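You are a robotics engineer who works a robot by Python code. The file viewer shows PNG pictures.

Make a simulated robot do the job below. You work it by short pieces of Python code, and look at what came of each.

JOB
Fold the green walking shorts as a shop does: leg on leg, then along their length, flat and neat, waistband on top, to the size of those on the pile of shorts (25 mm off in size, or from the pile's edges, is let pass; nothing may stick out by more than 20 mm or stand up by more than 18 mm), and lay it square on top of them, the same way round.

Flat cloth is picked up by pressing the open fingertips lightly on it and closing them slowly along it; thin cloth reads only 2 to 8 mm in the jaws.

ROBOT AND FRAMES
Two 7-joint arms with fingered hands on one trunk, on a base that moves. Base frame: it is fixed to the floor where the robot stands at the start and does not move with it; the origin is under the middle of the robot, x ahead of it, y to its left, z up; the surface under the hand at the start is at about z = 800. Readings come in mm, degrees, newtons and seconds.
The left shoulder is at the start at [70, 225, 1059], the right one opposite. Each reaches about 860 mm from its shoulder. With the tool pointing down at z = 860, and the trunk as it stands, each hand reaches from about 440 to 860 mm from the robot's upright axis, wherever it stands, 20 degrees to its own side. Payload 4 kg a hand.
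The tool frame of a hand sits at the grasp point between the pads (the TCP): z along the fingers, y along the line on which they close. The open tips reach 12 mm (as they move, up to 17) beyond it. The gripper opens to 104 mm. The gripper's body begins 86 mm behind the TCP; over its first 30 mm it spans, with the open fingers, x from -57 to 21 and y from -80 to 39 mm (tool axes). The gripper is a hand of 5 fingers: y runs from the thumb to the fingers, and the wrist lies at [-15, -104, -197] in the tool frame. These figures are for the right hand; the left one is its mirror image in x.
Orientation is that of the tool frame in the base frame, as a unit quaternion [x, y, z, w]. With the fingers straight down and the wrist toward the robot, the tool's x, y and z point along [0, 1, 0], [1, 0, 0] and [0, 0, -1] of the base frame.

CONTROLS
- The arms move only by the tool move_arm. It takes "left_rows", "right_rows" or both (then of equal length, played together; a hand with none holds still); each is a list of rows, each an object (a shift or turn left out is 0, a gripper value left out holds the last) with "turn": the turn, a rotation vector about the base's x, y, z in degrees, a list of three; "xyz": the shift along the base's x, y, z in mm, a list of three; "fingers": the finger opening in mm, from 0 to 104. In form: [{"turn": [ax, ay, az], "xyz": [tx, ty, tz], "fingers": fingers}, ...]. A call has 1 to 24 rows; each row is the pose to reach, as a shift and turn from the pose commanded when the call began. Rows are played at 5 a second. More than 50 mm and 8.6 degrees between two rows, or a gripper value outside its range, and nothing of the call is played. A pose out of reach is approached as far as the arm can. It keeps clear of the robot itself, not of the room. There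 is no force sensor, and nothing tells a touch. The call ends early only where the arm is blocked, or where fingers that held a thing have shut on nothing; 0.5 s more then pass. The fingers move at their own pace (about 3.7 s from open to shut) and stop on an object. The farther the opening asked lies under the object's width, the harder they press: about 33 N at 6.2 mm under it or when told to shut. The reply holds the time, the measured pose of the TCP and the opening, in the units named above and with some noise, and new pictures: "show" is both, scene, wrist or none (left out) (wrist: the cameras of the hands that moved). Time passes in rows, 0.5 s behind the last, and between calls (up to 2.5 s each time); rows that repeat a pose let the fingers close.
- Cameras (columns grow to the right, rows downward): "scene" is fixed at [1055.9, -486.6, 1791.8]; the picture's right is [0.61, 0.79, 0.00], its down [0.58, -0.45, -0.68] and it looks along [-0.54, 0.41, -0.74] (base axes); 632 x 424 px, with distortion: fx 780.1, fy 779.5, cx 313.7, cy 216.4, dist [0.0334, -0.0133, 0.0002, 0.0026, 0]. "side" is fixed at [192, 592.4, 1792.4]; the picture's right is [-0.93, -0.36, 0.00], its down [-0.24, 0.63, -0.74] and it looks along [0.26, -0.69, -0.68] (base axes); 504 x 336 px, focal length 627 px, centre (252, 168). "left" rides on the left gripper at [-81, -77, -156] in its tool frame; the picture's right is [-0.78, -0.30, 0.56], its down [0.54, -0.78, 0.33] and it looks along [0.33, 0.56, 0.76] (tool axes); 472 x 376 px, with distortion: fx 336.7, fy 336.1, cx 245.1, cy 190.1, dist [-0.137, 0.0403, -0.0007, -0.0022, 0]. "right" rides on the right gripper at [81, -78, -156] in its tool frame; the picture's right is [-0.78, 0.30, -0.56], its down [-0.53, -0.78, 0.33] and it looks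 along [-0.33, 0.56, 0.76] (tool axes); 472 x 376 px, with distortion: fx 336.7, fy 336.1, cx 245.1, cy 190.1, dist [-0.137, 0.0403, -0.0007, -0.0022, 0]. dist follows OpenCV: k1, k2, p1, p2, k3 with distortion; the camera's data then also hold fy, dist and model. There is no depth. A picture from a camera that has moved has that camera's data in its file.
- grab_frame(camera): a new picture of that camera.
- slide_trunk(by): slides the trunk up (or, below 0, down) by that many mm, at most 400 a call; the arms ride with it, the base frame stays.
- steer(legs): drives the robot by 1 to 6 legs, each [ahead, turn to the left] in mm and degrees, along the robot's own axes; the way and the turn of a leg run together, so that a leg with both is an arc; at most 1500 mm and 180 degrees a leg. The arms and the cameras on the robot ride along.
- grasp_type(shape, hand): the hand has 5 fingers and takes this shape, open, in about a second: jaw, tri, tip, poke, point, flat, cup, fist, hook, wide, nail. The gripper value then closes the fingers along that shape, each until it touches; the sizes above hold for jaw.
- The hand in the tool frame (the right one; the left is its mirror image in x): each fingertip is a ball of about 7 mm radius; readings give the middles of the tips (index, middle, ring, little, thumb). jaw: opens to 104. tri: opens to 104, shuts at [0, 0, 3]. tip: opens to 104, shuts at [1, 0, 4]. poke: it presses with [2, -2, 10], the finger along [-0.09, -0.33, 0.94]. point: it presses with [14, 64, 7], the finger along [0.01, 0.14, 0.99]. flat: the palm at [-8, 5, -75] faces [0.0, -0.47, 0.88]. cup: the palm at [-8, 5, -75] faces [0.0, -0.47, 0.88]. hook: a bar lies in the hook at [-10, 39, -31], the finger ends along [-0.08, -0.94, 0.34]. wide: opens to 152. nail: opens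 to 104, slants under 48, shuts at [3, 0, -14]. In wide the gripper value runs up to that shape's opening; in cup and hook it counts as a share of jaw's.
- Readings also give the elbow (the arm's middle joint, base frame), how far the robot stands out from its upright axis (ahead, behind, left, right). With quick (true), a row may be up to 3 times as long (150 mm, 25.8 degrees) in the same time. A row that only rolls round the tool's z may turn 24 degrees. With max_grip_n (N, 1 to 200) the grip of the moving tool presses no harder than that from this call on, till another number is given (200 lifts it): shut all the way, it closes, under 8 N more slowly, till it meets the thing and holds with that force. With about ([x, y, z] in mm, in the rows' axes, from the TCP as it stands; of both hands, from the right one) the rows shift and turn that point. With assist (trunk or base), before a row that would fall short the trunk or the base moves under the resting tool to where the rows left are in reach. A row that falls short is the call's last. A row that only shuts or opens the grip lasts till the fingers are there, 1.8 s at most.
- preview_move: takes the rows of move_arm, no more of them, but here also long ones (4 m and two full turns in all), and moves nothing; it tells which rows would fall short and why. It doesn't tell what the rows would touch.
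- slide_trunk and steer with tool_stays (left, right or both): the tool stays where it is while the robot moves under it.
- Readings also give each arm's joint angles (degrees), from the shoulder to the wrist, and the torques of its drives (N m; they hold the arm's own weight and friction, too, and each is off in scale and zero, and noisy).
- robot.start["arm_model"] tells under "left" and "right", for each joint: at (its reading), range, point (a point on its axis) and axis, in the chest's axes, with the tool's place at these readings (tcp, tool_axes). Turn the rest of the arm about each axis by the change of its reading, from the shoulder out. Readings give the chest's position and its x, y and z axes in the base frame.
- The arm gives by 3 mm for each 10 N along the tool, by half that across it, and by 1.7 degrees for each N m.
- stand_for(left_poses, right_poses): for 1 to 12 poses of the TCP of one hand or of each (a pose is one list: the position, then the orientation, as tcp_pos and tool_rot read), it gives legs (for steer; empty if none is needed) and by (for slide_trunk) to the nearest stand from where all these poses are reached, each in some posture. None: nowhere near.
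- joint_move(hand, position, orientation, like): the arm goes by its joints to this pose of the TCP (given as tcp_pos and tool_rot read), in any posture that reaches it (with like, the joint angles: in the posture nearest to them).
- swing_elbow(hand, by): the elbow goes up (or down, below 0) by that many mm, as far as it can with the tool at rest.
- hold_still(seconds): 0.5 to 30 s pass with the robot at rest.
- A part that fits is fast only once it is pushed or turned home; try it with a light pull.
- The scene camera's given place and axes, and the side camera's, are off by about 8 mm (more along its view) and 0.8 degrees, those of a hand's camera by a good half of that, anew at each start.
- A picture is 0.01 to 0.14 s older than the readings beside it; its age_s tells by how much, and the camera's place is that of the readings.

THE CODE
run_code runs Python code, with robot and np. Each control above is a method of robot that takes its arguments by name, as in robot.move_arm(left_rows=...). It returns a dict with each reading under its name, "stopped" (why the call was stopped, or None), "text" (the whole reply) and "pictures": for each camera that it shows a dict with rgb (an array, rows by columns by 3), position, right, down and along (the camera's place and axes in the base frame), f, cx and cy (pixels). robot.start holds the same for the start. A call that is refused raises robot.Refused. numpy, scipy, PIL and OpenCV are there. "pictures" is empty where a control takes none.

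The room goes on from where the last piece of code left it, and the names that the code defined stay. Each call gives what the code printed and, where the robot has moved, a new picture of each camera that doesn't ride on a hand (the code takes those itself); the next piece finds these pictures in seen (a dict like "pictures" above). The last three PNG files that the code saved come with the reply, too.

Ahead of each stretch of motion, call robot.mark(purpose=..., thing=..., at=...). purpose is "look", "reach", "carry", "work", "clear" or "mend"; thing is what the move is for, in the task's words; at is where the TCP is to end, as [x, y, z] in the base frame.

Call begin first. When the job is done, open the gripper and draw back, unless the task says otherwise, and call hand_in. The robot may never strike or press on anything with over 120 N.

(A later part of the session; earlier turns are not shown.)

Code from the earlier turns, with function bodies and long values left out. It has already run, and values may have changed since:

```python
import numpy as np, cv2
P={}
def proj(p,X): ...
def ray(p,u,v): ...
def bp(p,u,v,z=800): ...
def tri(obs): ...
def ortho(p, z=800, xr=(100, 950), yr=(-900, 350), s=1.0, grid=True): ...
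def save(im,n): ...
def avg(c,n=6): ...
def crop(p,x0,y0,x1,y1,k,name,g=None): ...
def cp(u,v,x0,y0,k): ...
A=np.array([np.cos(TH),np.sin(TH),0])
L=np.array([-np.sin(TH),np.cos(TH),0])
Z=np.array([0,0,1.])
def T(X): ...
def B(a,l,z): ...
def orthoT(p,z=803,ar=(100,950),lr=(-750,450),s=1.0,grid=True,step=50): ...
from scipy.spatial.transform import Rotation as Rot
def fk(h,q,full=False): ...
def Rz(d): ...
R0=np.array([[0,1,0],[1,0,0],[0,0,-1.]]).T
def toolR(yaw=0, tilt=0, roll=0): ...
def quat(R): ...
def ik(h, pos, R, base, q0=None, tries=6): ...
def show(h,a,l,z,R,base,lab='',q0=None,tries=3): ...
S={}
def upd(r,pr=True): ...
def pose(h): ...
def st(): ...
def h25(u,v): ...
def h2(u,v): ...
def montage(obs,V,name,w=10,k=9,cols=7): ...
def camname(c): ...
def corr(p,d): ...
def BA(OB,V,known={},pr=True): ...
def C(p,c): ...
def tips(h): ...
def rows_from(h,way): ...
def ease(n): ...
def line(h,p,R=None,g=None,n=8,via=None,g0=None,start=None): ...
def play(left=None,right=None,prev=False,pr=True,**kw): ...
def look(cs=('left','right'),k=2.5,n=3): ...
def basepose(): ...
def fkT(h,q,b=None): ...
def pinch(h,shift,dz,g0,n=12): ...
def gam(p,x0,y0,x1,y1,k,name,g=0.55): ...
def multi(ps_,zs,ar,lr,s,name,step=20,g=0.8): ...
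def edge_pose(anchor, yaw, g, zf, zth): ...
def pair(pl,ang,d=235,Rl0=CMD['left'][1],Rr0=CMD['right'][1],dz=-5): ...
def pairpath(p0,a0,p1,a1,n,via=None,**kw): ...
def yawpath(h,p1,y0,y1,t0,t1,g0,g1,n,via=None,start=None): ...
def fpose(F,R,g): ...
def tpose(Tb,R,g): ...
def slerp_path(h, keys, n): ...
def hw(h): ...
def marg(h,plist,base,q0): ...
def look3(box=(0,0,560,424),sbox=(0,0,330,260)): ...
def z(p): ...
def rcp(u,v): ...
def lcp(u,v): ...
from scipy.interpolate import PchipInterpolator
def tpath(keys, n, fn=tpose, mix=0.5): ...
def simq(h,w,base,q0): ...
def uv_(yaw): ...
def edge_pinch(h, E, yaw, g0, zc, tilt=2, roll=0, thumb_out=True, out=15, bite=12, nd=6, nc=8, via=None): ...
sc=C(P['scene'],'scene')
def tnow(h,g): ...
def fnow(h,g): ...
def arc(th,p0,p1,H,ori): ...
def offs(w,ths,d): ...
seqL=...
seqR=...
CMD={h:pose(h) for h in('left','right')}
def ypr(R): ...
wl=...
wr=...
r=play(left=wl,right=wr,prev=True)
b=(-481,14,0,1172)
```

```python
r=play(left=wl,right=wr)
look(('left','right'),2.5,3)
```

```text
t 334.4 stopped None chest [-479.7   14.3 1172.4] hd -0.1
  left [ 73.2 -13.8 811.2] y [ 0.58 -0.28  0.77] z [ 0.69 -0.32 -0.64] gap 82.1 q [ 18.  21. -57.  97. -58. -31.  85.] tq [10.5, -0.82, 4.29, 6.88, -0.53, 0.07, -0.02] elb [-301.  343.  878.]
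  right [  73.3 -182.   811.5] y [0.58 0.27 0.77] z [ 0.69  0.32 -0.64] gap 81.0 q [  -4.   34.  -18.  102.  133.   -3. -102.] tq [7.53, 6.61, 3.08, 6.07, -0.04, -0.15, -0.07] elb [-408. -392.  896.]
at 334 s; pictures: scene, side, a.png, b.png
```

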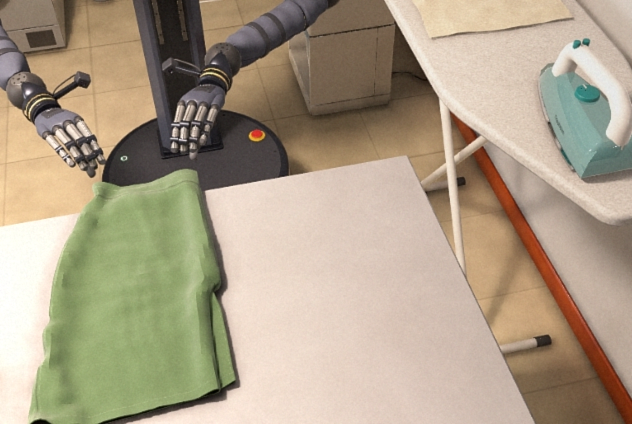

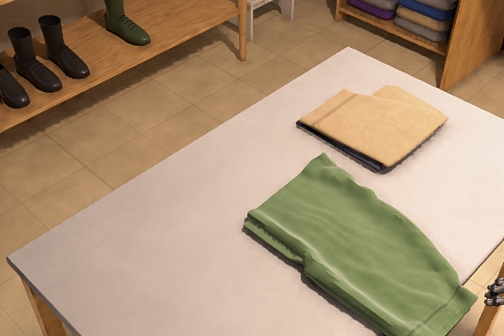

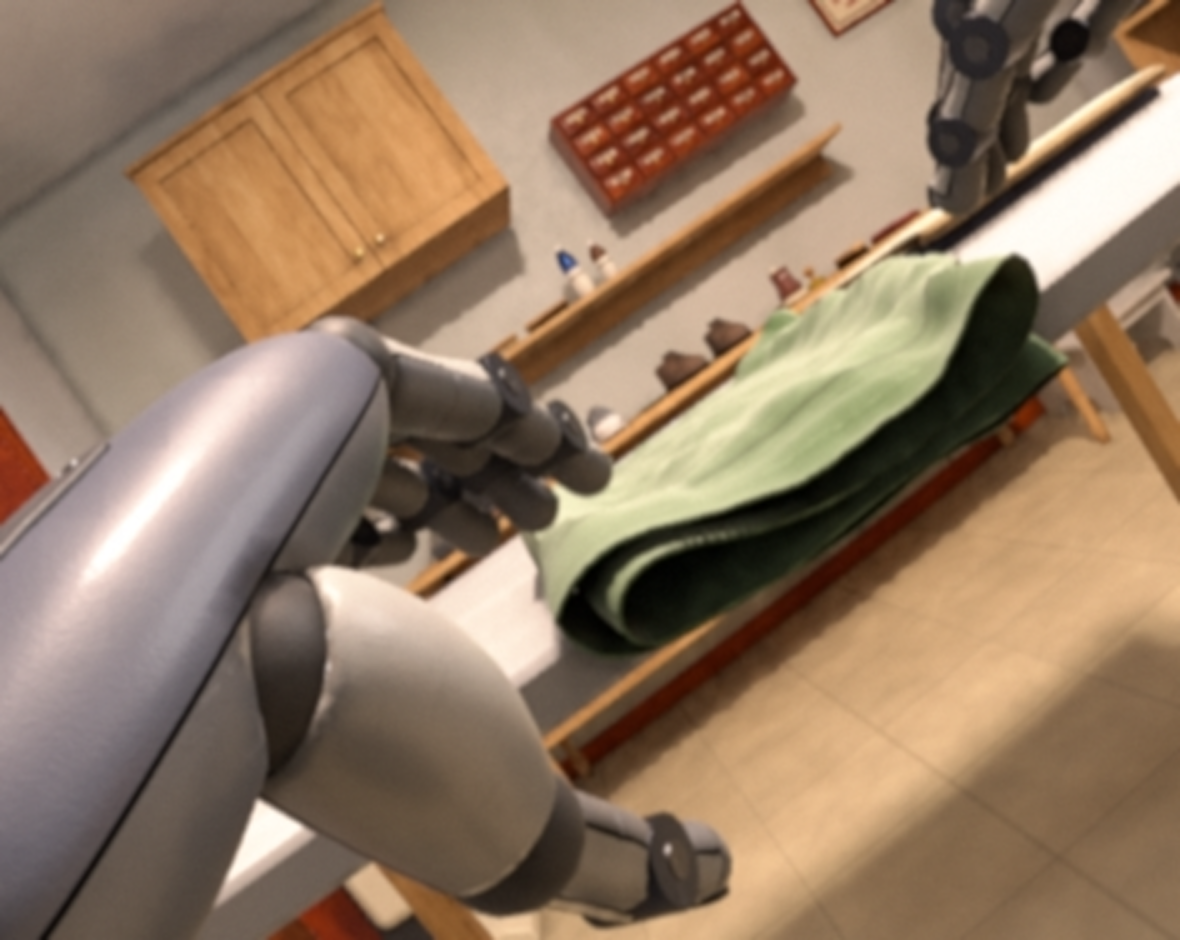

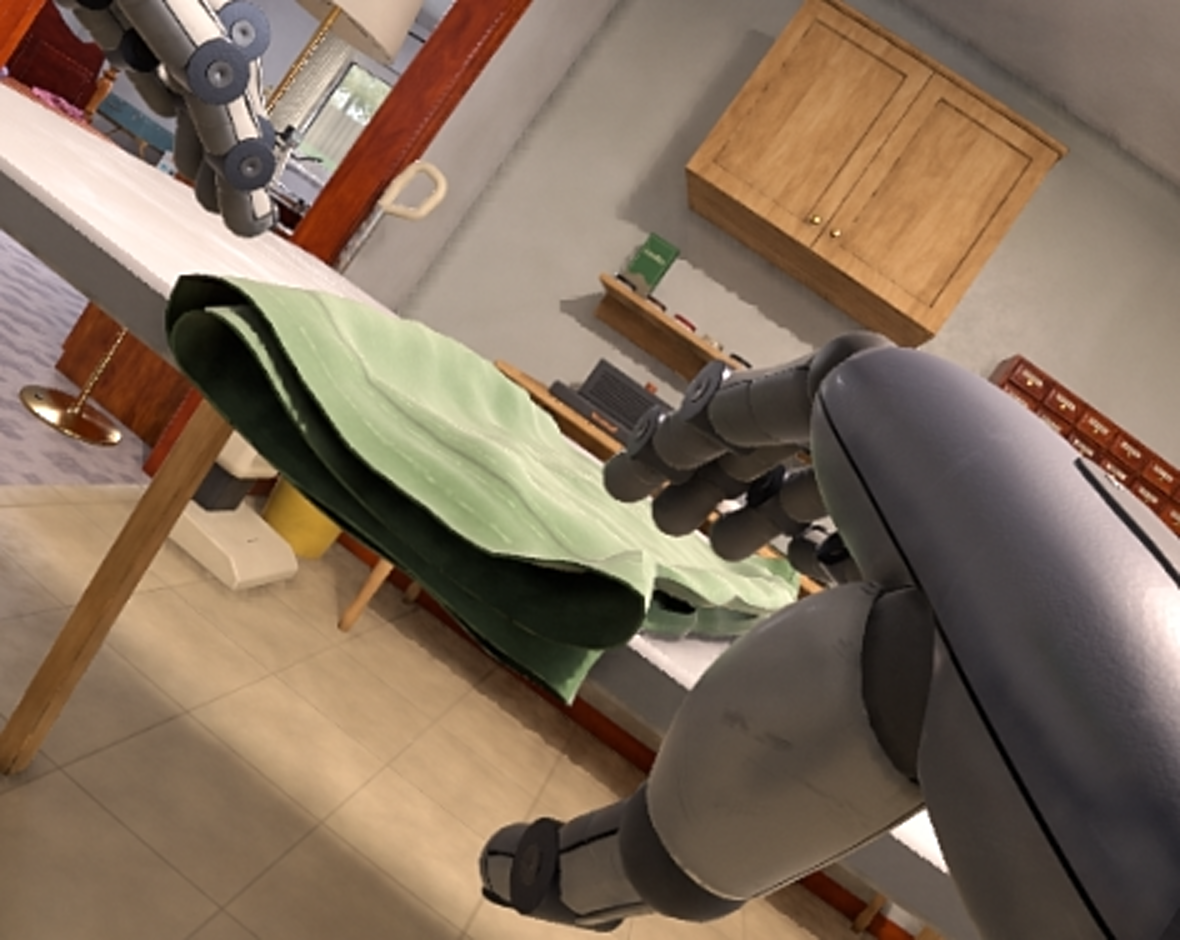

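```python
rc=C(P['right'],'right'); lc=C(P['left'],'left')
for nm,a_,b_ in (('fold left',(558,615),(166,325)),('fold top',(620,540),(215,277)),('fold bottom',(600,652),(190,375)),('inner left',(622,610),(205,310)),('top seam',(1036,305),(645,610)),('top seam top',(1012,256),(610,572)),('bottom corner',(1065,362),(570,703)),('mid top',(830,465),(440,520))):
    X,e=tri([(lc,*h25(*a_)),(rc,*h25(*b_))]); print(nm,np.round(T(X)),np.round(e,1))
# views onto the upright plane a=const
def orthoV(p,a,lr,zr,s,step=10):
    zs=np.arange(zr[1],zr[0],-1/s); ys=np.arange(lr[1],lr[0],-1/s); Y,ZZ=np.meshgrid(ys,zs)
    uv=proj(p,a*A+Y[...,None]*L+ZZ[...,None]*Z).astype(np.float32)
    im=cv2.remap(np.ascontiguousarray(p['rgb']),uv[...,0],uv[...,1],cv2.INTER_CUBIC); im=(255*(im/255.)**0.65).astype(np.uint8); ov=im.copy()
    for z_ in range(int(np.ceil(zr[0]/step)*step),zr[1],step):
        r_=int((zr[1]-z_)*s); cv2.line(ov,(0,r_),(im.shape[1],r_),(0,0,255) if z_%50==0 else (150,150,255),1)
    for y in range(int(np.ceil(lr[0]/step)*step),lr[1],step):
        c=int((lr[1]-y)*s); cv2.line(ov,(c,0),(c,im.shape[0]),(0,0,255) if y%50==0 else (150,150,255),1)
    im=cv2.addWeighted(im,0.75,ov,0.25,0)
    for z_ in range(int(np.ceil(zr[0]/50)*50),zr[1],50): cv2.putText(im,str(z_),(2,int((zr[1]-z_)*s)-2),0,0.45,(255,0,0),1)
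    for y in range(int(np.ceil(lr[0]/50)*50),lr[1],50): cv2.putText(im,str(y),(int((lr[1]-y)*s)+2,12),0,0.45,(255,0,0),1)
    return im
save(np.vstack([orthoV(p,127,(-230,40),(755,860),5) for p in (lc,rc)]),'a.png')
```

```text
fold left [138.  -6. 803.] [9.7 9.7]
fold top [110. -31. 822.] [1.4 1.4]
fold bottom [165.  -7. 784.] [6.3 6.3]
inner left [131. -20. 806.] [1.4 1.4]
top seam [ 139. -188.  806.] [6.3 6.3]
top seam top [ 114. -173.  820.] [0.7 0.7]
bottom corner [ 139. -186.  777.] [1.5 1.5]
mid top [ 180. -111.  789.] [1.7 1.7]
at 334 s; pictures: a.png
```

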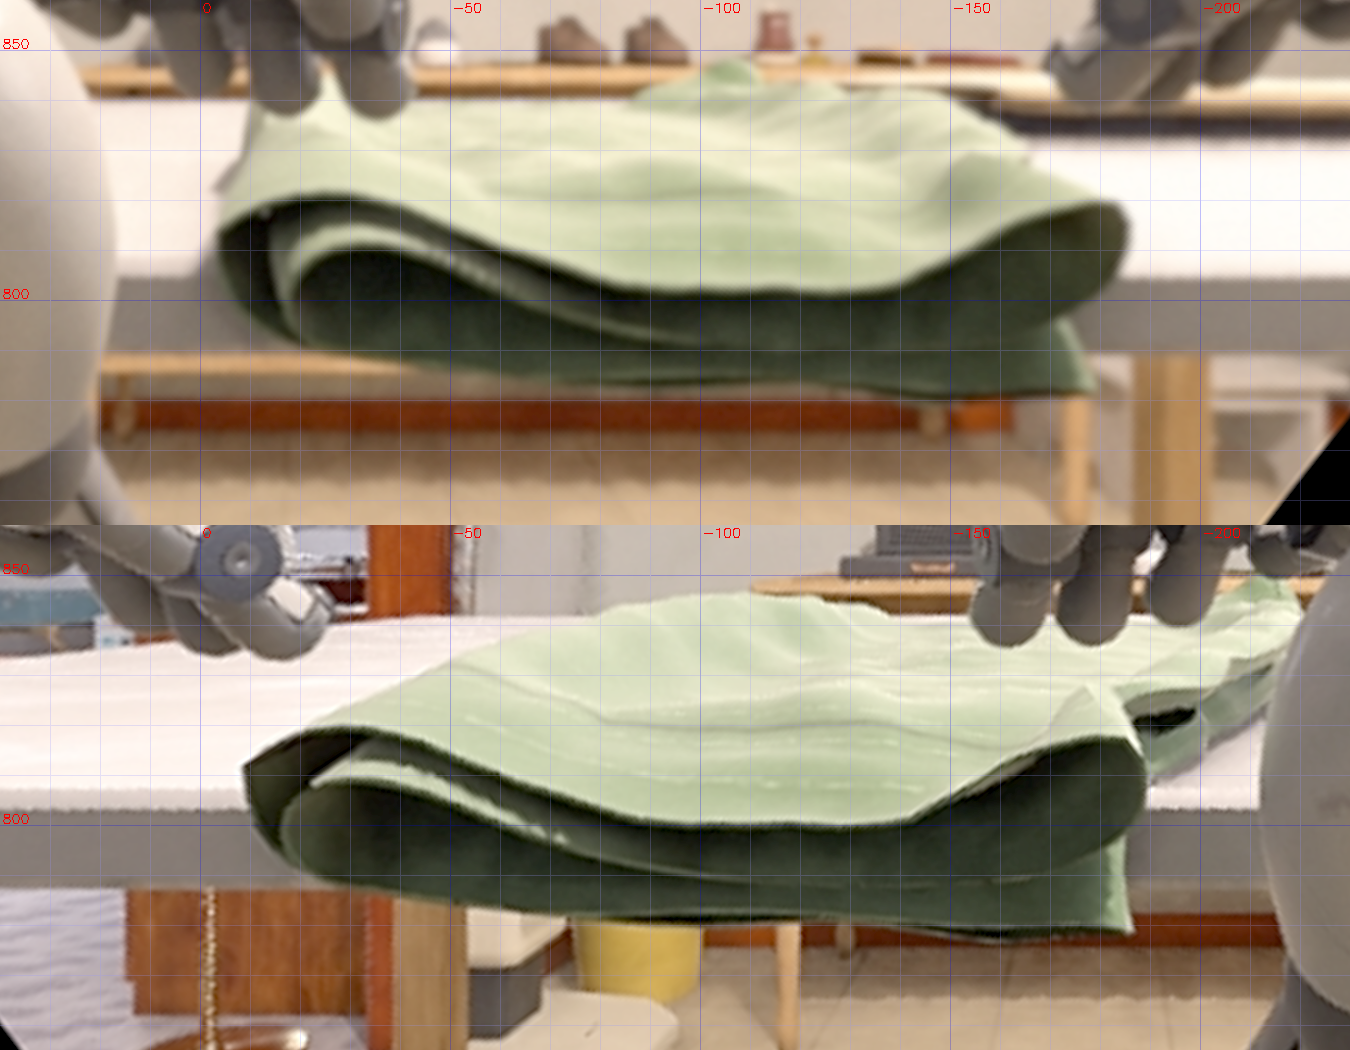

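```python
def band_grab(h,l,yaw):
    keys=[(*tnow(h,80),yaw,50,0,80),(105,l,760,yaw,60,0,84),(150,l,760,yaw,67,0,84),(157,l,785,yaw,68,0,76),(161,l,810,yaw,68,0,56)]
    w=tpath(keys,12)
    w+=[tpose(B(161,l,810),toolR(yaw,68,0),56*(1-s)) for s in np.arange(1,11)/10]
    return w+[w[-1]]*2
wl=band_grab('left',-36,-22); wr=band_grab('right',-163,22)
for p,R,g in wr[::2]: print(np.round(T(p)),np.round(T(p+R@[0,-(g/2+7.5),3])),np.round(T(p+R@[-11,(g/2+7),4])),round(g))
r=play(left=wl,right=wr,prev=True)
if 'every row' in r['text']:
    robot.mark(purpose='reach',thing='green walking shorts (folded waistband)',at=list(wr[-1][0]))
    r=play(left=wl,right=wr); look(('left','right'),2.5,2)
```

```text
[  81. -175.  810.] [  56. -185.  770.] [ 116. -173.  844.] 81
[ 103. -160.  805.] [  80. -169.  763.] [ 136. -159.  843.] 83
[ 130. -155.  805.] [ 110. -163.  760.] [ 159. -155.  846.] 84
[ 162. -157.  807.] [ 146. -163.  760.] [ 188. -158.  850.] 84
[ 170. -158.  828.] [ 157. -163.  785.] [ 193. -160.  869.] 76
[ 171. -159.  841.] [ 160. -163.  804.] [ 192. -162.  876.] 63
[ 170. -160.  842.] [ 161. -163.  810.] [ 188. -164.  870.] 50
[ 168. -160.  836.] [ 161. -163.  810.] [ 184. -165.  859.] 39
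[ 166. -161.  831.] [ 161. -163.  810.] [ 181. -167.  849.] 28
[ 164. -162.  826.] [ 161. -163.  810.] [ 177. -169.  839.] 17
[ 162. -163.  821.] [ 161. -163.  810.] [ 173. -170.  828.] 6
[ 161. -163.  818.] [ 161. -163.  810.] [ 171. -171.  823.] 0
every row is in reach
left fingertips at the last pose, as now bent (base frame): [[146.0, -116.0, 859.0], [157.0, -103.0, 860.0], [167.0, -89.0, 862.0], [168.0, -68.0, 868.0], [124.0, -85.0, 772.0]]
right fingertips at the last pose, as now bent (base frame): [[107.0, -208.0, 860.0], [106.0, -225.0, 860.0], [102.0, -241.0, 862.0], [89.0, -255.0, 866.0], [70.0, -213.0, 772.0]]
t 339.6 stopped None chest [-479.7   14.3 1171.6] hd -0.1
  left [161.6 -35.2 817.5] y [ 0.35 -0.14  0.93] z [ 0.86 -0.35 -0.37] gap 0.0 q [  30.   10.  -64.   66. -104.  -41.  137.] tq [13.97, -2.89, 4.36, 5.87, -0.51, -0.78, 0.0] elb [-237.  281.  893.]
  right [ 161.8 -162.5  817.5] y [0.35 0.14 0.93] z [ 0.86  0.35 -0.38] gap 0.0 q [   8.    4.    3.   75.  133.  -34. -128.] tq [10.76, 1.04, -0.28, 6.7, 0.37, -0.73, 0.04] elb [-343. -236.  849.]
at 340 s; pictures: scene, side, a.png, b.png
```

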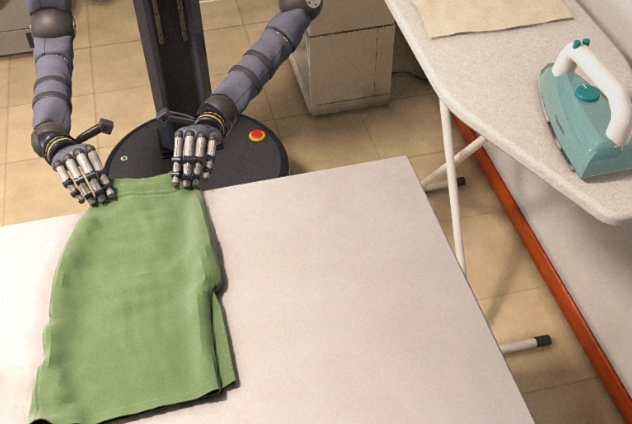

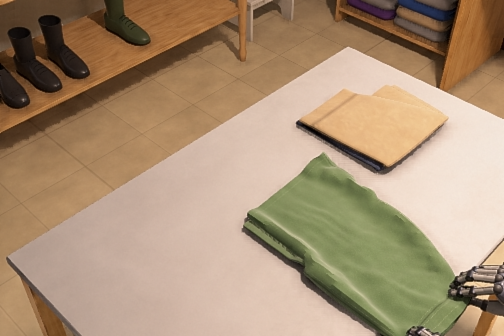

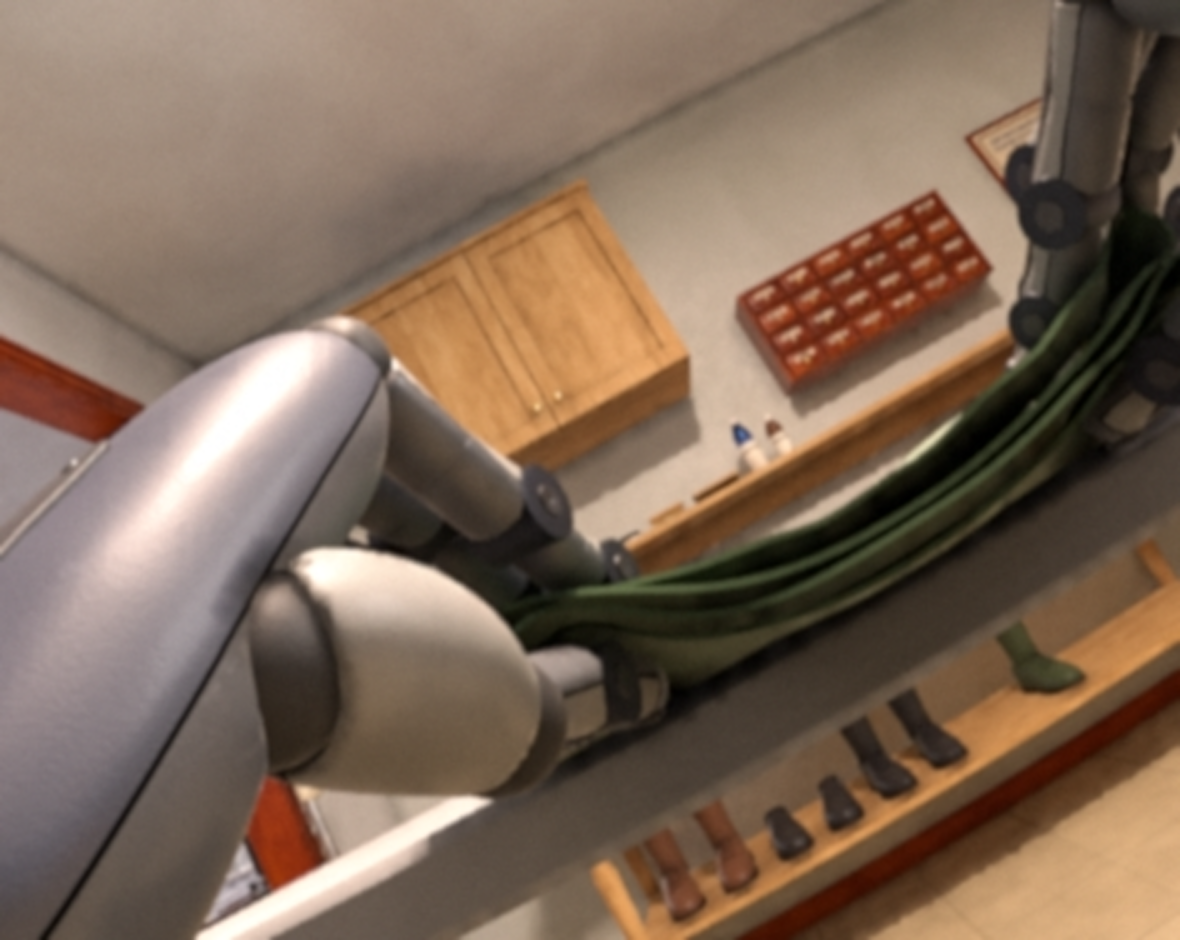

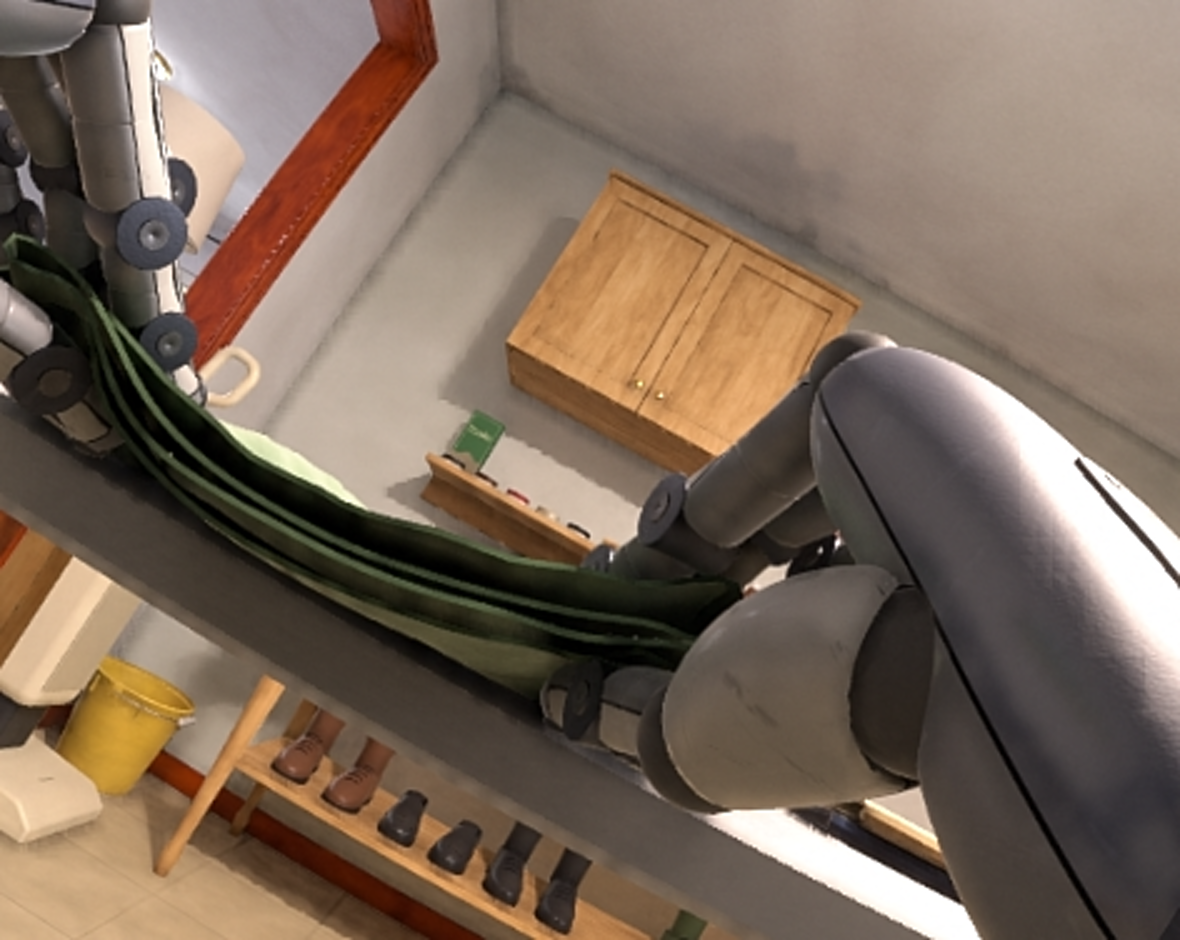

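```python
robot.mark(purpose='work',thing='green walking shorts (lengthwise fold)',at=list(B(356,-163,845)))
wl=slerp_path('left',[(CMD['left'][0],-22,68,0,0),(B(125,-35,835),-22,62,0,0),(B(75,-35,850),-22,55,0,0)],7)
wr=slerp_path('right',[(CMD['right'][0],22,68,0,0),(B(125,-163,835),22,62,0,0),(B(75,-163,850),22,55,0,0)],7)
r=play(left=wl,right=wr,prev=True)
if 'every row' in r['text']:
    r=play(left=wl,right=wr)
    r=robot.slide_trunk(by=130); upd(r,True); CMD={h:pose(h) for h in('left','right')}
    look(('left','right'),2,1); save(np.hstack([orthoT(C(P[c],c),812,(80,680),(-360,120),1.6) for c in('scene','side')]),'c.png')
```

```text
every row is in reach
left fingertips at the last pose, as now bent (base frame): [[56.0, -72.0, 852.0], [71.0, -56.0, 851.0], [76.0, -42.0, 849.0], [80.0, -25.0, 858.0], [55.0, -59.0, 840.0]]
right fingertips at the last pose, as now bent (base frame): [[13.0, -173.0, 851.0], [13.0, -192.0, 851.0], [6.0, -208.0, 850.0], [-4.0, -221.0, 857.0], [3.0, -180.0, 839.0]]
t 342.1 stopped None chest [-479.4   14.6 1171.6] hd -0.1
  left [ 75.6 -34.3 848.7] y [ 0.53 -0.22  0.82] z [ 0.76 -0.3  -0.57] gap 0.0 q [ 16.  15. -54.  99. -63. -33.  82.] tq [10.49, -2.28, 3.85, 6.68, -0.75, 0.26, 0.03] elb [-312.  310.  864.]
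  right [  75.6 -162.3  849.7] y [0.53 0.22 0.82] z [ 0.76  0.31 -0.57] gap 0.0 q [ -4.  30. -17. 107. 126.   1. -99.] tq [6.98, 5.93, 3.61, 6.33, -0.09, -0.21, -0.03] elb [-413. -373.  884.]
t 344.6 stopped None chest [-479.2   14.2 1301.8] hd -0.1
  left [ 75.5 -34.9 978.2] y [ 0.53 -0.22  0.82] z [ 0.76 -0.3  -0.57] gap 0.0 q [ 16.  15. -54.  99. -63. -33.  83.] tq [10.9, -2.26, 3.83, 7.41, -0.62, 0.12, -0.04] elb [-311.  310.  994.]
  right [  75.6 -162.   978.2] y [0.53 0.22 0.82] z [ 0.76  0.31 -0.57] gap 0.0 q [  -4.   30.  -17.  107.  132.    1. -105.] tq [7.7, 6.19, 3.33, 6.99, 0.01, -0.24, 0.01] elb [-414. -371. 1013.]
at 345 s; pictures: scene, side, a.png, b.png, c.png
```

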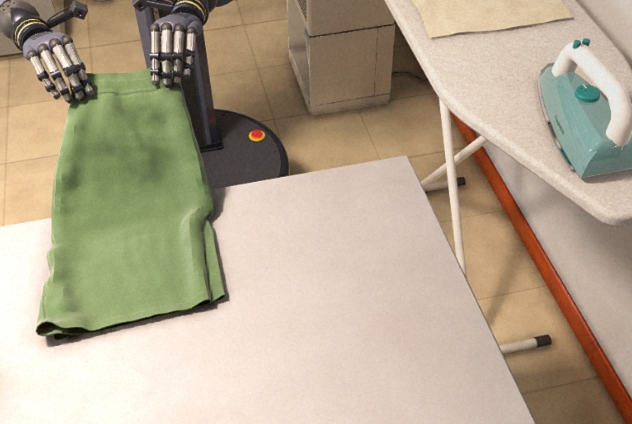

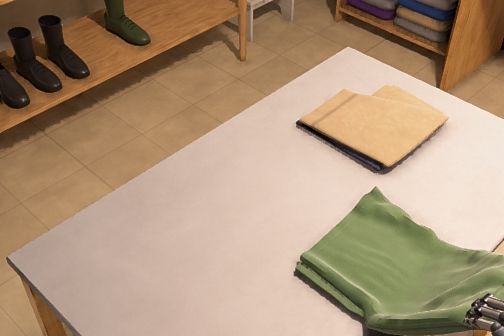

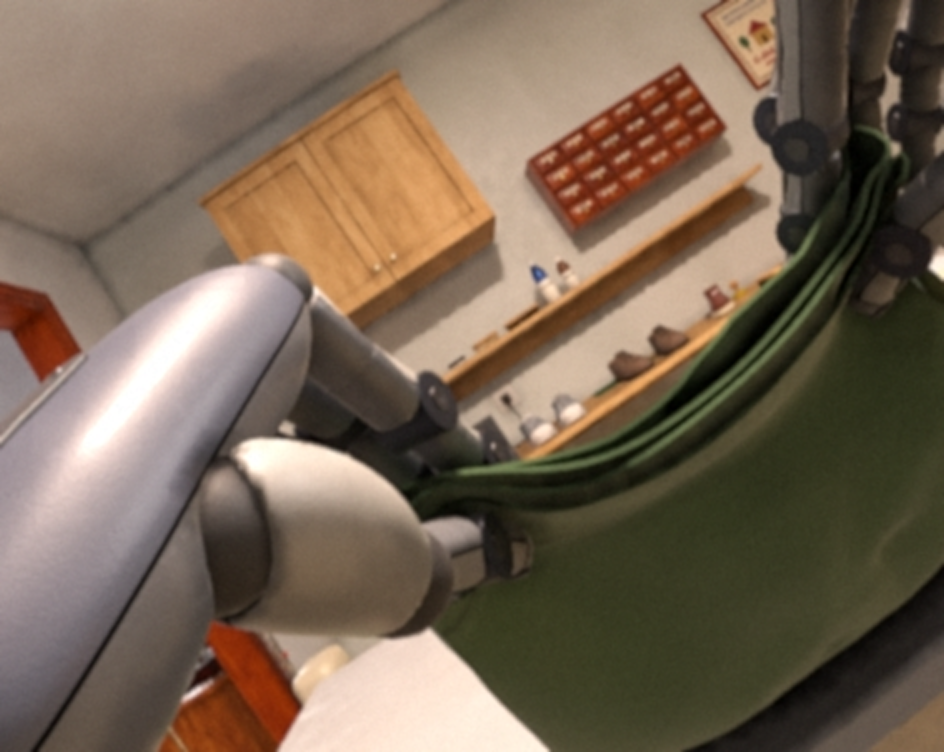

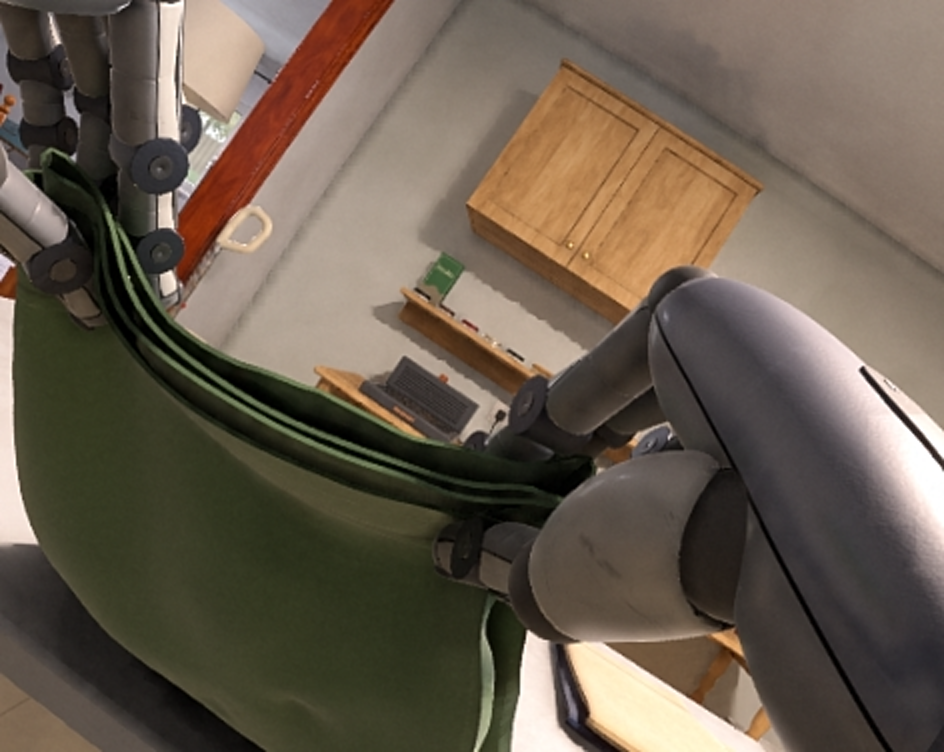

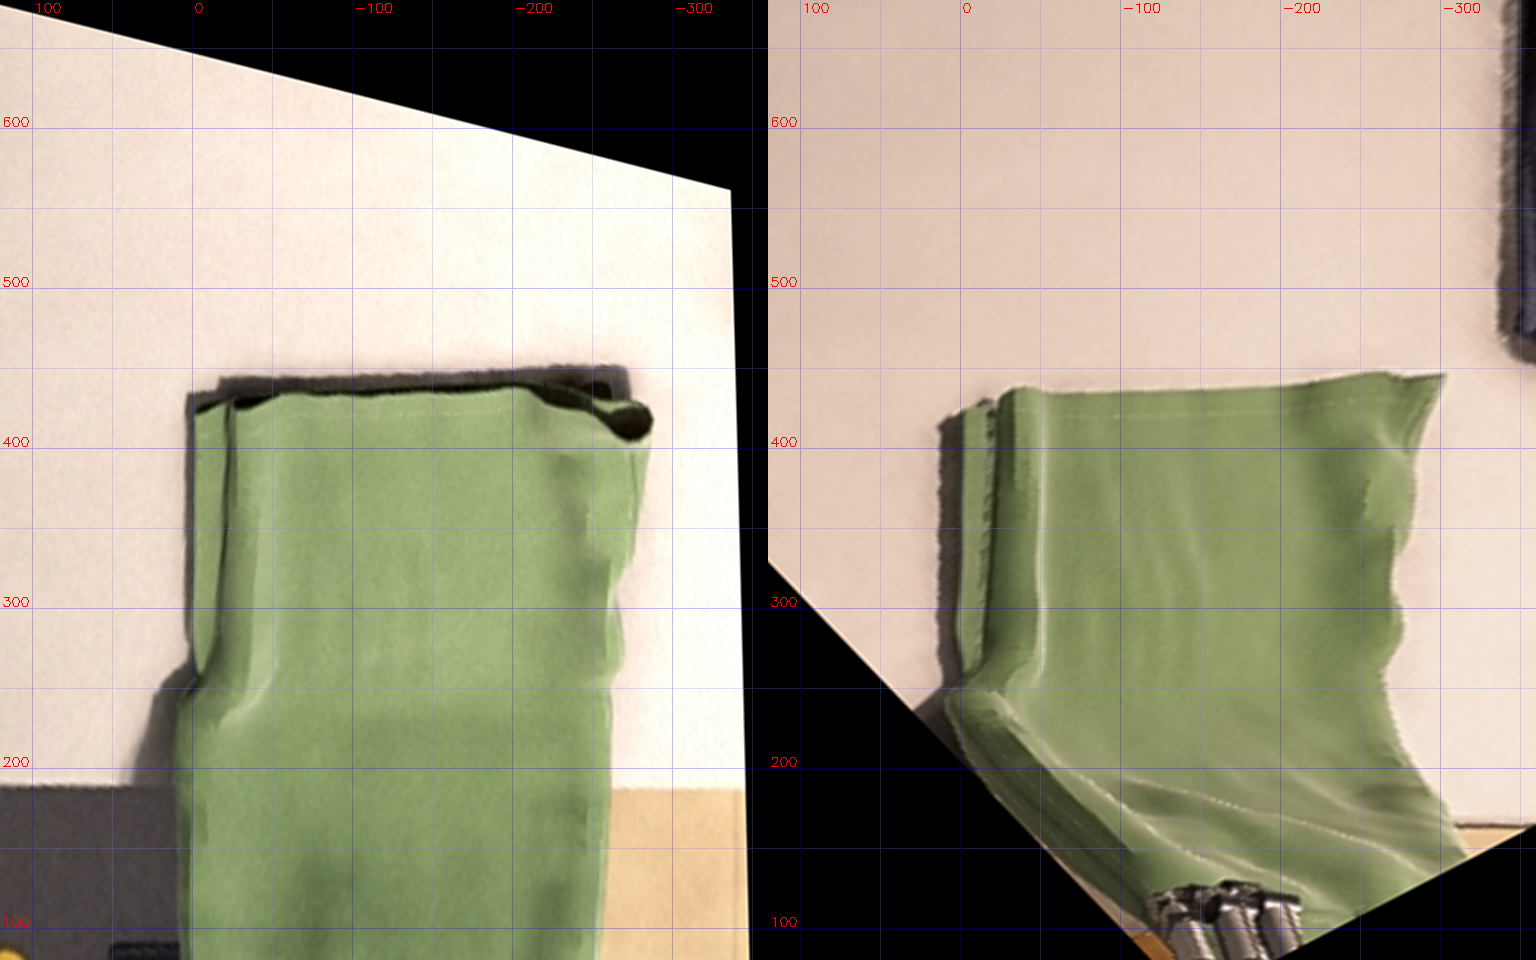

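```python
wl=slerp_path('left',[(CMD['left'][0],-22,55,0,0),(B(-35,-36,982),-24,48,0,0)],8)
wr=slerp_path('right',[(CMD['right'][0],22,55,0,0),(B(-35,-164,982),24,48,0,0)],8)
r=play(left=wl,right=wr,prev=True)
if 'every row' in r['text']:
    r=play(left=wl,right=wr)
    look(('left','right'),2,1); save(np.hstack([orthoT(C(P[c],c),812,(40,480),(-360,120),1.6) for c in('scene','side')]),'c.png')
```

```text
every row is in reach
left fingertips at the last pose, as now bent (base frame): [[-46.0, -30.0, 984.0], [-33.0, -15.0, 983.0], [-26.0, -1.0, 982.0], [-20.0, 15.0, 993.0], [-48.0, -16.0, 974.0]]
right fingertips at the last pose, as now bent (base frame): [[-89.0, -131.0, 984.0], [-90.0, -148.0, 983.0], [-96.0, -166.0, 983.0], [-104.0, -180.0, 992.0], [-100.0, -137.0, 974.0]]
t 347.8 stopped None chest [-479.5   14.3 1301.9] hd -0.1
  left [-34.9 -35.8 982.5] y [ 0.61 -0.27  0.74] z [ 0.67 -0.31 -0.67] gap 0.0 q [  7.  22. -61. 118. -52. -44.  67.] tq [7.2, -2.12, 3.2, 7.17, -0.85, 0.48, -0.02] elb [-360.  344.  992.]
  right [ -35.3 -165.2  983.6] y [0.61 0.27 0.75] z [ 0.68  0.3  -0.67] gap 0.0 q [ -23.   43.  -16.  126.  131.   10. -100.] tq [3.63, 7.07, 3.5, 6.71, -0.32, -0.22, 0.05] elb [-489. -431. 1069.]
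at 348 s; pictures: scene, side, a.png, b.png, c.png
```

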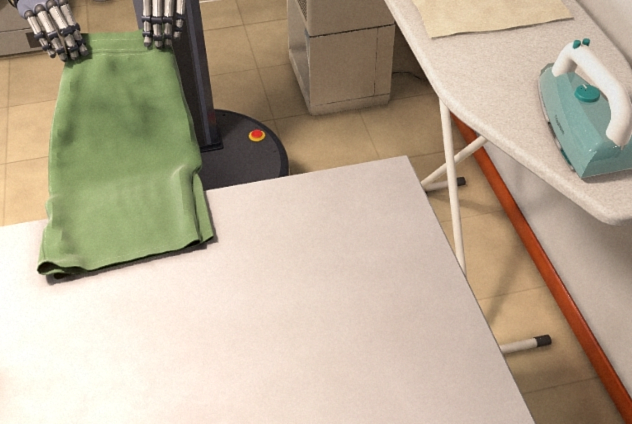

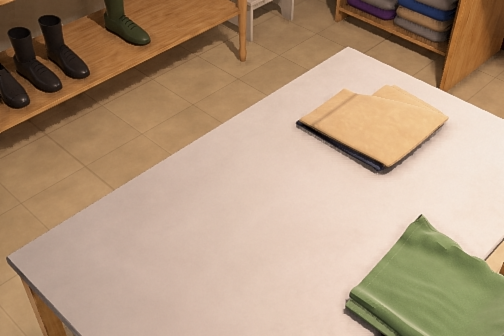

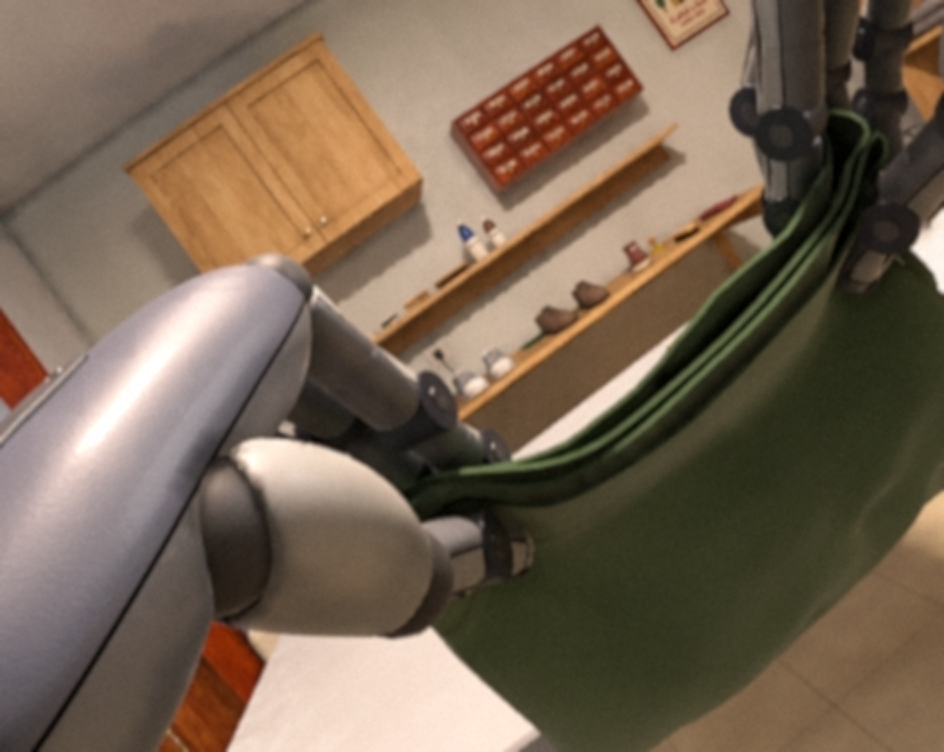

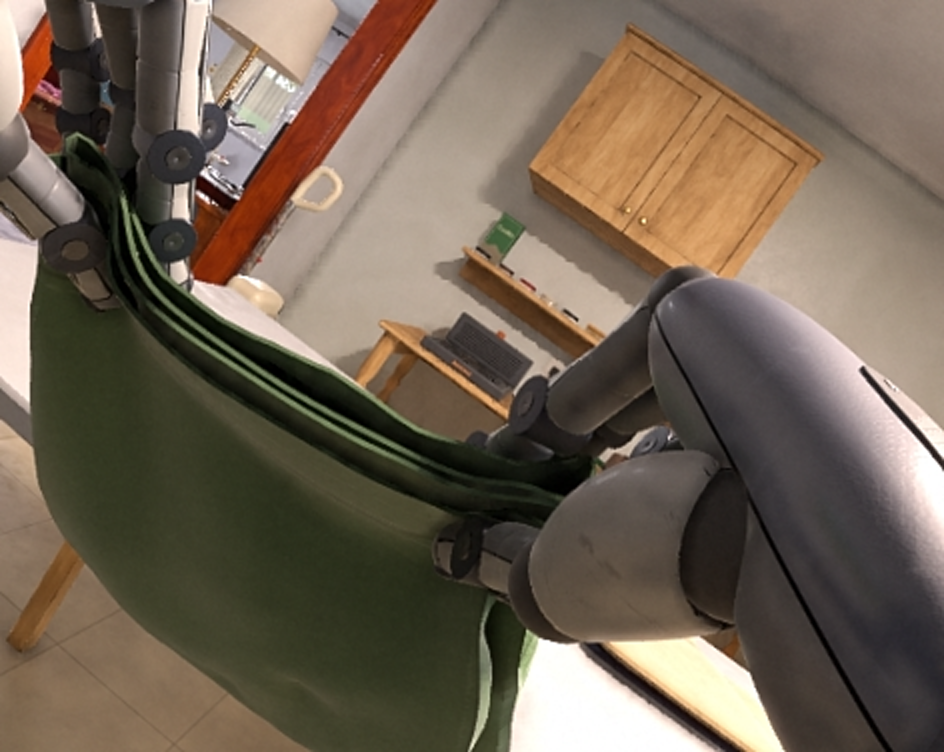

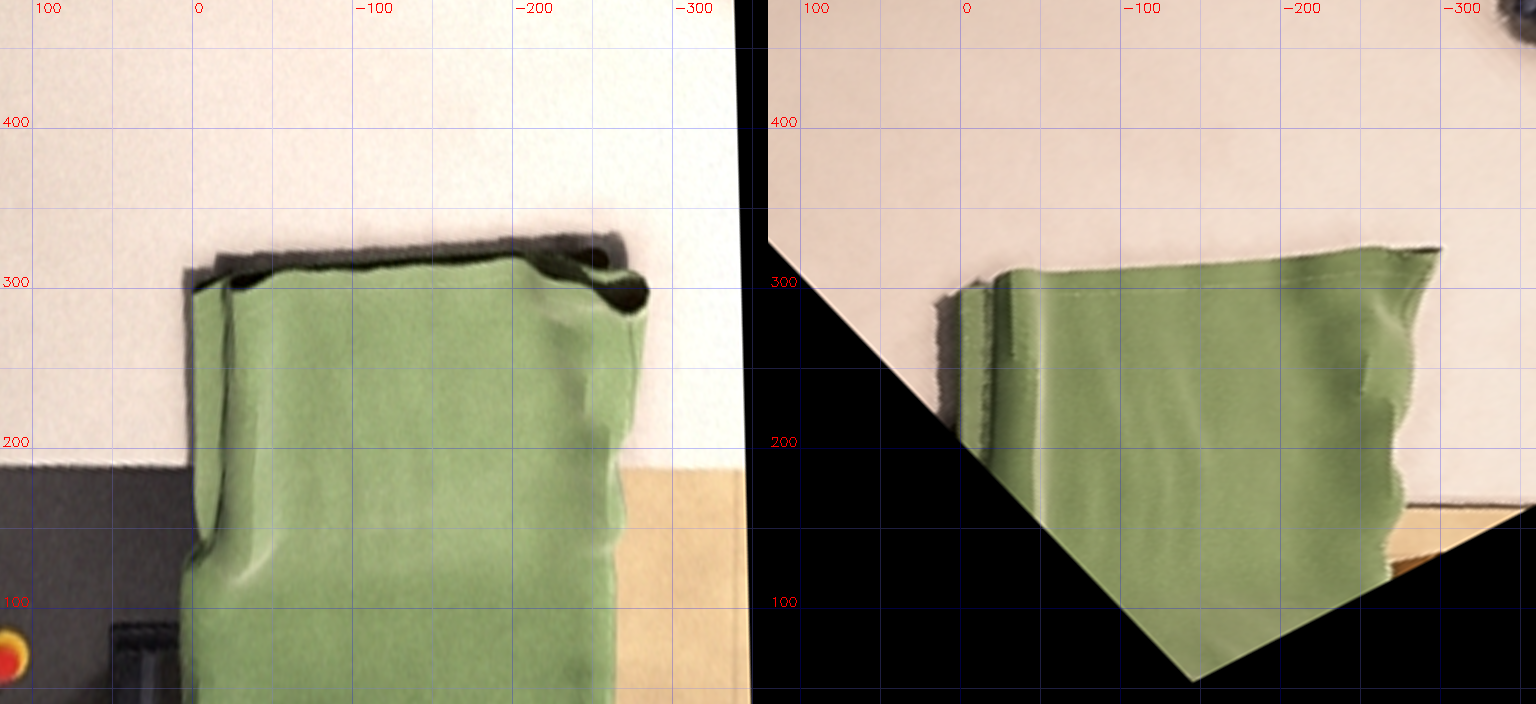

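```python
def arc2(th,l,yaw,tilt,r=236,c=(122,812)): return (B(c[0]-r*np.cos(np.radians(th)),l,c[1]+r*np.sin(np.radians(th))),toolR(yaw,tilt,0),0)
print(np.degrees(np.arctan2(982-812,122+35)),np.hypot(982-812,122+35))
ss=ease(12)
wl=[arc2(47.3+(112-47.3)*s,-35,-24,48+(8-48)*s,231+3*s) for s in ss]
wr=[arc2(47.3+(112-47.3)*s,-163,24,48+(8-48)*s,231+3*s) for s in ss]
print(np.round(T(wl[-1][0])))
r=play(left=wl,right=wr,prev=True)
if 'every row' in r['text']:
    r=play(left=wl,right=wr)
    look(('left','right'),2,1); save(np.hstack([orthoT(C(P[c],c),812,(40,480),(-360,120),1.6) for c in('scene','side')]),'c.png')
```

```text
47.276614981970816 231.40656861895687
[ 210.  -35. 1029.]
right hand would fall short: row 7, 8, 9, 10, 11, 12 (row 7: joint 3, 5 at its end (1 is at the shoulder); short by 9.0 mm and 2.0 degrees; another posture of the arm reaches the last pose; with assist the robot looks for a place from which the rows are in reach)
left fingertips at the last pose, as now bent (base frame): [[178.0, -124.0, 1026.0], [192.0, -109.0, 1026.0], [200.0, -95.0, 1029.0], [211.0, -85.0, 1042.0], [174.0, -107.0, 1025.0]]
right fingertips at the last pose, as now bent (base frame): [[135.0, -226.0, 1026.0], [134.0, -243.0, 1026.0], [129.0, -261.0, 1030.0], [129.0, -275.0, 1042.0], [121.0, -232.0, 1025.0]]
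at 348 s; pictures: scene, side
```

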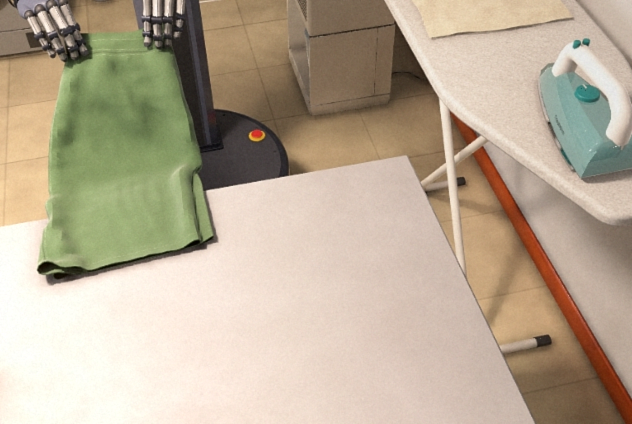

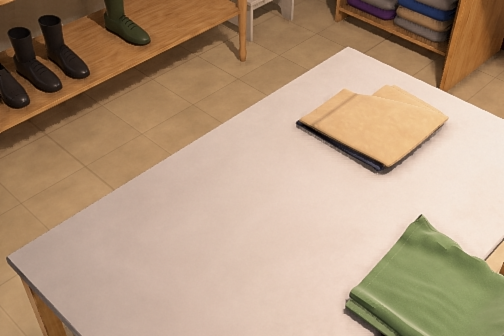

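```python
for yb in (36,44,52):
    yw=PchipInterpolator([0,0.12,0.5,1],[24,yb,yb,28]); tl=PchipInterpolator([0,0.12,1],[48,47,8])
    ss=np.r_[0.02,0.06,0.12,0.12+0.88*(0.5*np.arange(1,12)/11+0.5*ease(11))]
    wl=[arc2(47.3+(112-47.3)*s,-35,-24,48+(8-48)*s,231+3*s) for s in ss]
    wr=[arc2(47.3+(112-47.3)*s,-163,float(yw(s)),float(tl(s)),231+3*s) for s in ss]
    try:
        r=robot.preview_move(left_rows=rows_from('left',wl),right_rows=rows_from('right',wr)); print(yb,r['text'].split('\n')[0])
    except Exception as e: print(yb,e)
    if 'every row' in r['text']: break
```

```text
36 right hand would fall short: row 13, 14 (row 13: joint 3, 5 at its end (1 is at the shoulder); short by 8.0 mm and 3.0 degrees; another posture of the arm reaches the last pose; with assist the robot looks for a place from which the rows are in reach)
44 every row is in reach
at 348 s; pictures: scene, side
```

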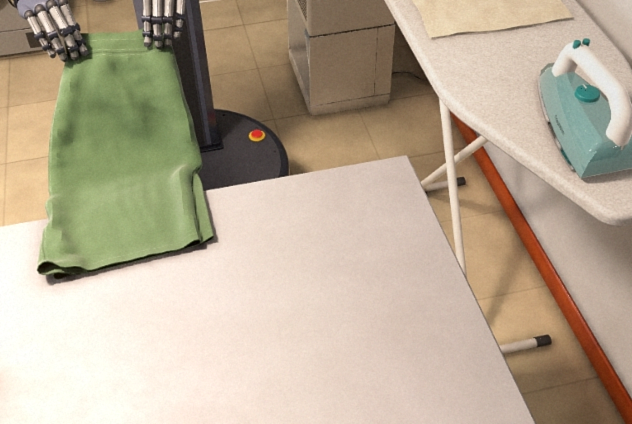

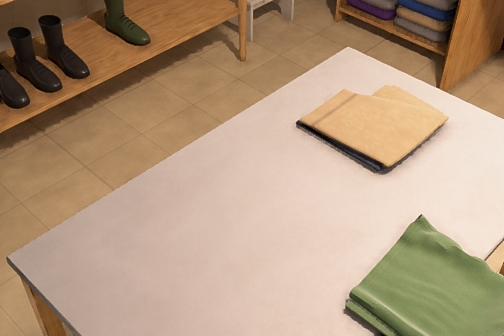

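```python
yw=PchipInterpolator([0,0.12,0.5,1],[24,46,46,28])
wr=[arc2(47.3+(112-47.3)*s,-163,float(yw(s)),float(tl(s)),231+3*s) for s in ss]
print(np.round([yw(s) for s in ss],1))
r=play(left=wl,right=wr,prev=True)
if 'every row' in r['text']:
    r=play(left=wl,right=wr)
    look(('left','right'),2,1); save(np.hstack([orthoT(C(P[c],c),812,(40,480),(-360,120),1.6) for c in('scene','side')]),'c.png')
```

```text
[28.8 38.4 46.  46.  46.  46.  46.  46.  44.9 42.5 39.2 35.4 31.6 28. ]
every row is in reach
left fingertips at the last pose, as now bent (base frame): [[178.0, -124.0, 1026.0], [192.0, -109.0, 1026.0], [200.0, -95.0, 1029.0], [211.0, -85.0, 1042.0], [174.0, -107.0, 1025.0]]
right fingertips at the last pose, as now bent (base frame): [[135.0, -225.0, 1026.0], [134.0, -242.0, 1026.0], [131.0, -261.0, 1030.0], [132.0, -275.0, 1042.0], [121.0, -232.0, 1025.0]]
Traceback (most recent call last):
  File "code130", line 6, in <module>
    r=play(left=wl,right=wr)
  File "code12", line 32, in play
    r=robot.move_arm(**a,**kw); upd(r,pr)
Refused: row 2 steps farther than a row can; nothing moved
at 348 s; pictures: scene, side
```

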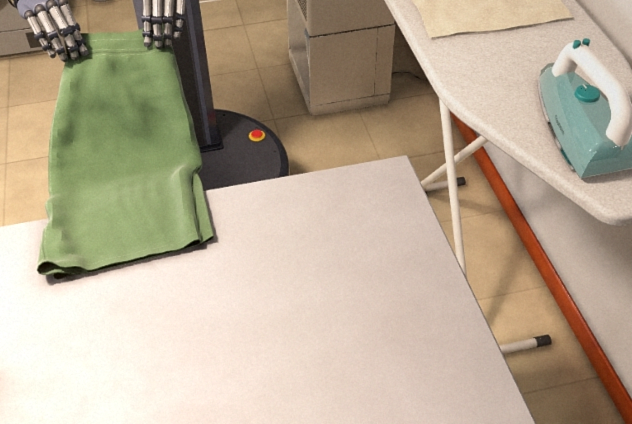

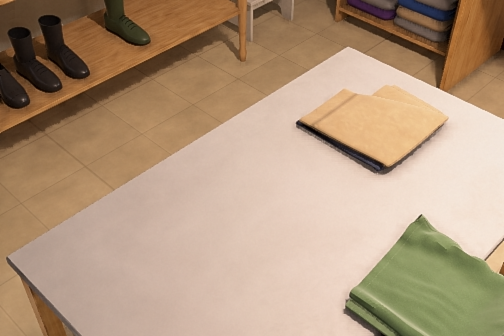

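```python
ss=np.r_[0.015,0.04,0.07,0.12,0.12+0.88*(0.5*np.arange(1,12)/11+0.5*ease(11))]
wl=[arc2(47.3+(112-47.3)*s,-35,-24,48+(8-48)*s,231+3*s) for s in ss]
wr=[arc2(47.3+(112-47.3)*s,-163,float(yw(s)),float(tl(s)),231+3*s) for s in ss]
r=play(left=wl,right=wr,prev=True)
if 'every row' in r['text']:
    r=play(left=wl,right=wr)
    look(('left','right'),2,1); save(np.hstack([orthoT(C(P[c],c),812,(40,480),(-360,120),1.6) for c in('scene','side')]),'c.png')
```

```text
every row is in reach
left fingertips at the last pose, as now bent (base frame): [[178.0, -124.0, 1026.0], [192.0, -109.0, 1026.0], [200.0, -95.0, 1029.0], [211.0, -85.0, 1042.0], [174.0, -107.0, 1025.0]]
right fingertips at the last pose, as now bent (base frame): [[135.0, -225.0, 1026.0], [134.0, -242.0, 1026.0], [131.0, -261.0, 1030.0], [132.0, -275.0, 1042.0], [121.0, -232.0, 1025.0]]
t 351.9 stopped None chest [-478.9   14.4 1301.8] hd -0.1
  left [ 209.9  -35.6 1030.5] y [ 0.91 -0.4   0.13] z [ 0.12 -0.06 -0.99] gap 0.0 q [ 59.   4. -52.  68.  29. -64.  25.] tq [20.37, -1.25, 5.74, 4.63, -0.87, 0.52, -0.09] elb [-120.  244. 1143.]
  right [ 210.3 -162.9 1030.1] y [0.88 0.46 0.14] z [ 0.12  0.06 -0.99] gap 0.0 q [ 58.  35. -52.  79.  56. -56.   6.] tq [17.85, 4.68, 6.55, 2.52, -0.63, 0.54, -0.09] elb [-167. -386. 1163.]
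at 353 s; pictures: scene, side, a.png, b.png, c.png
```

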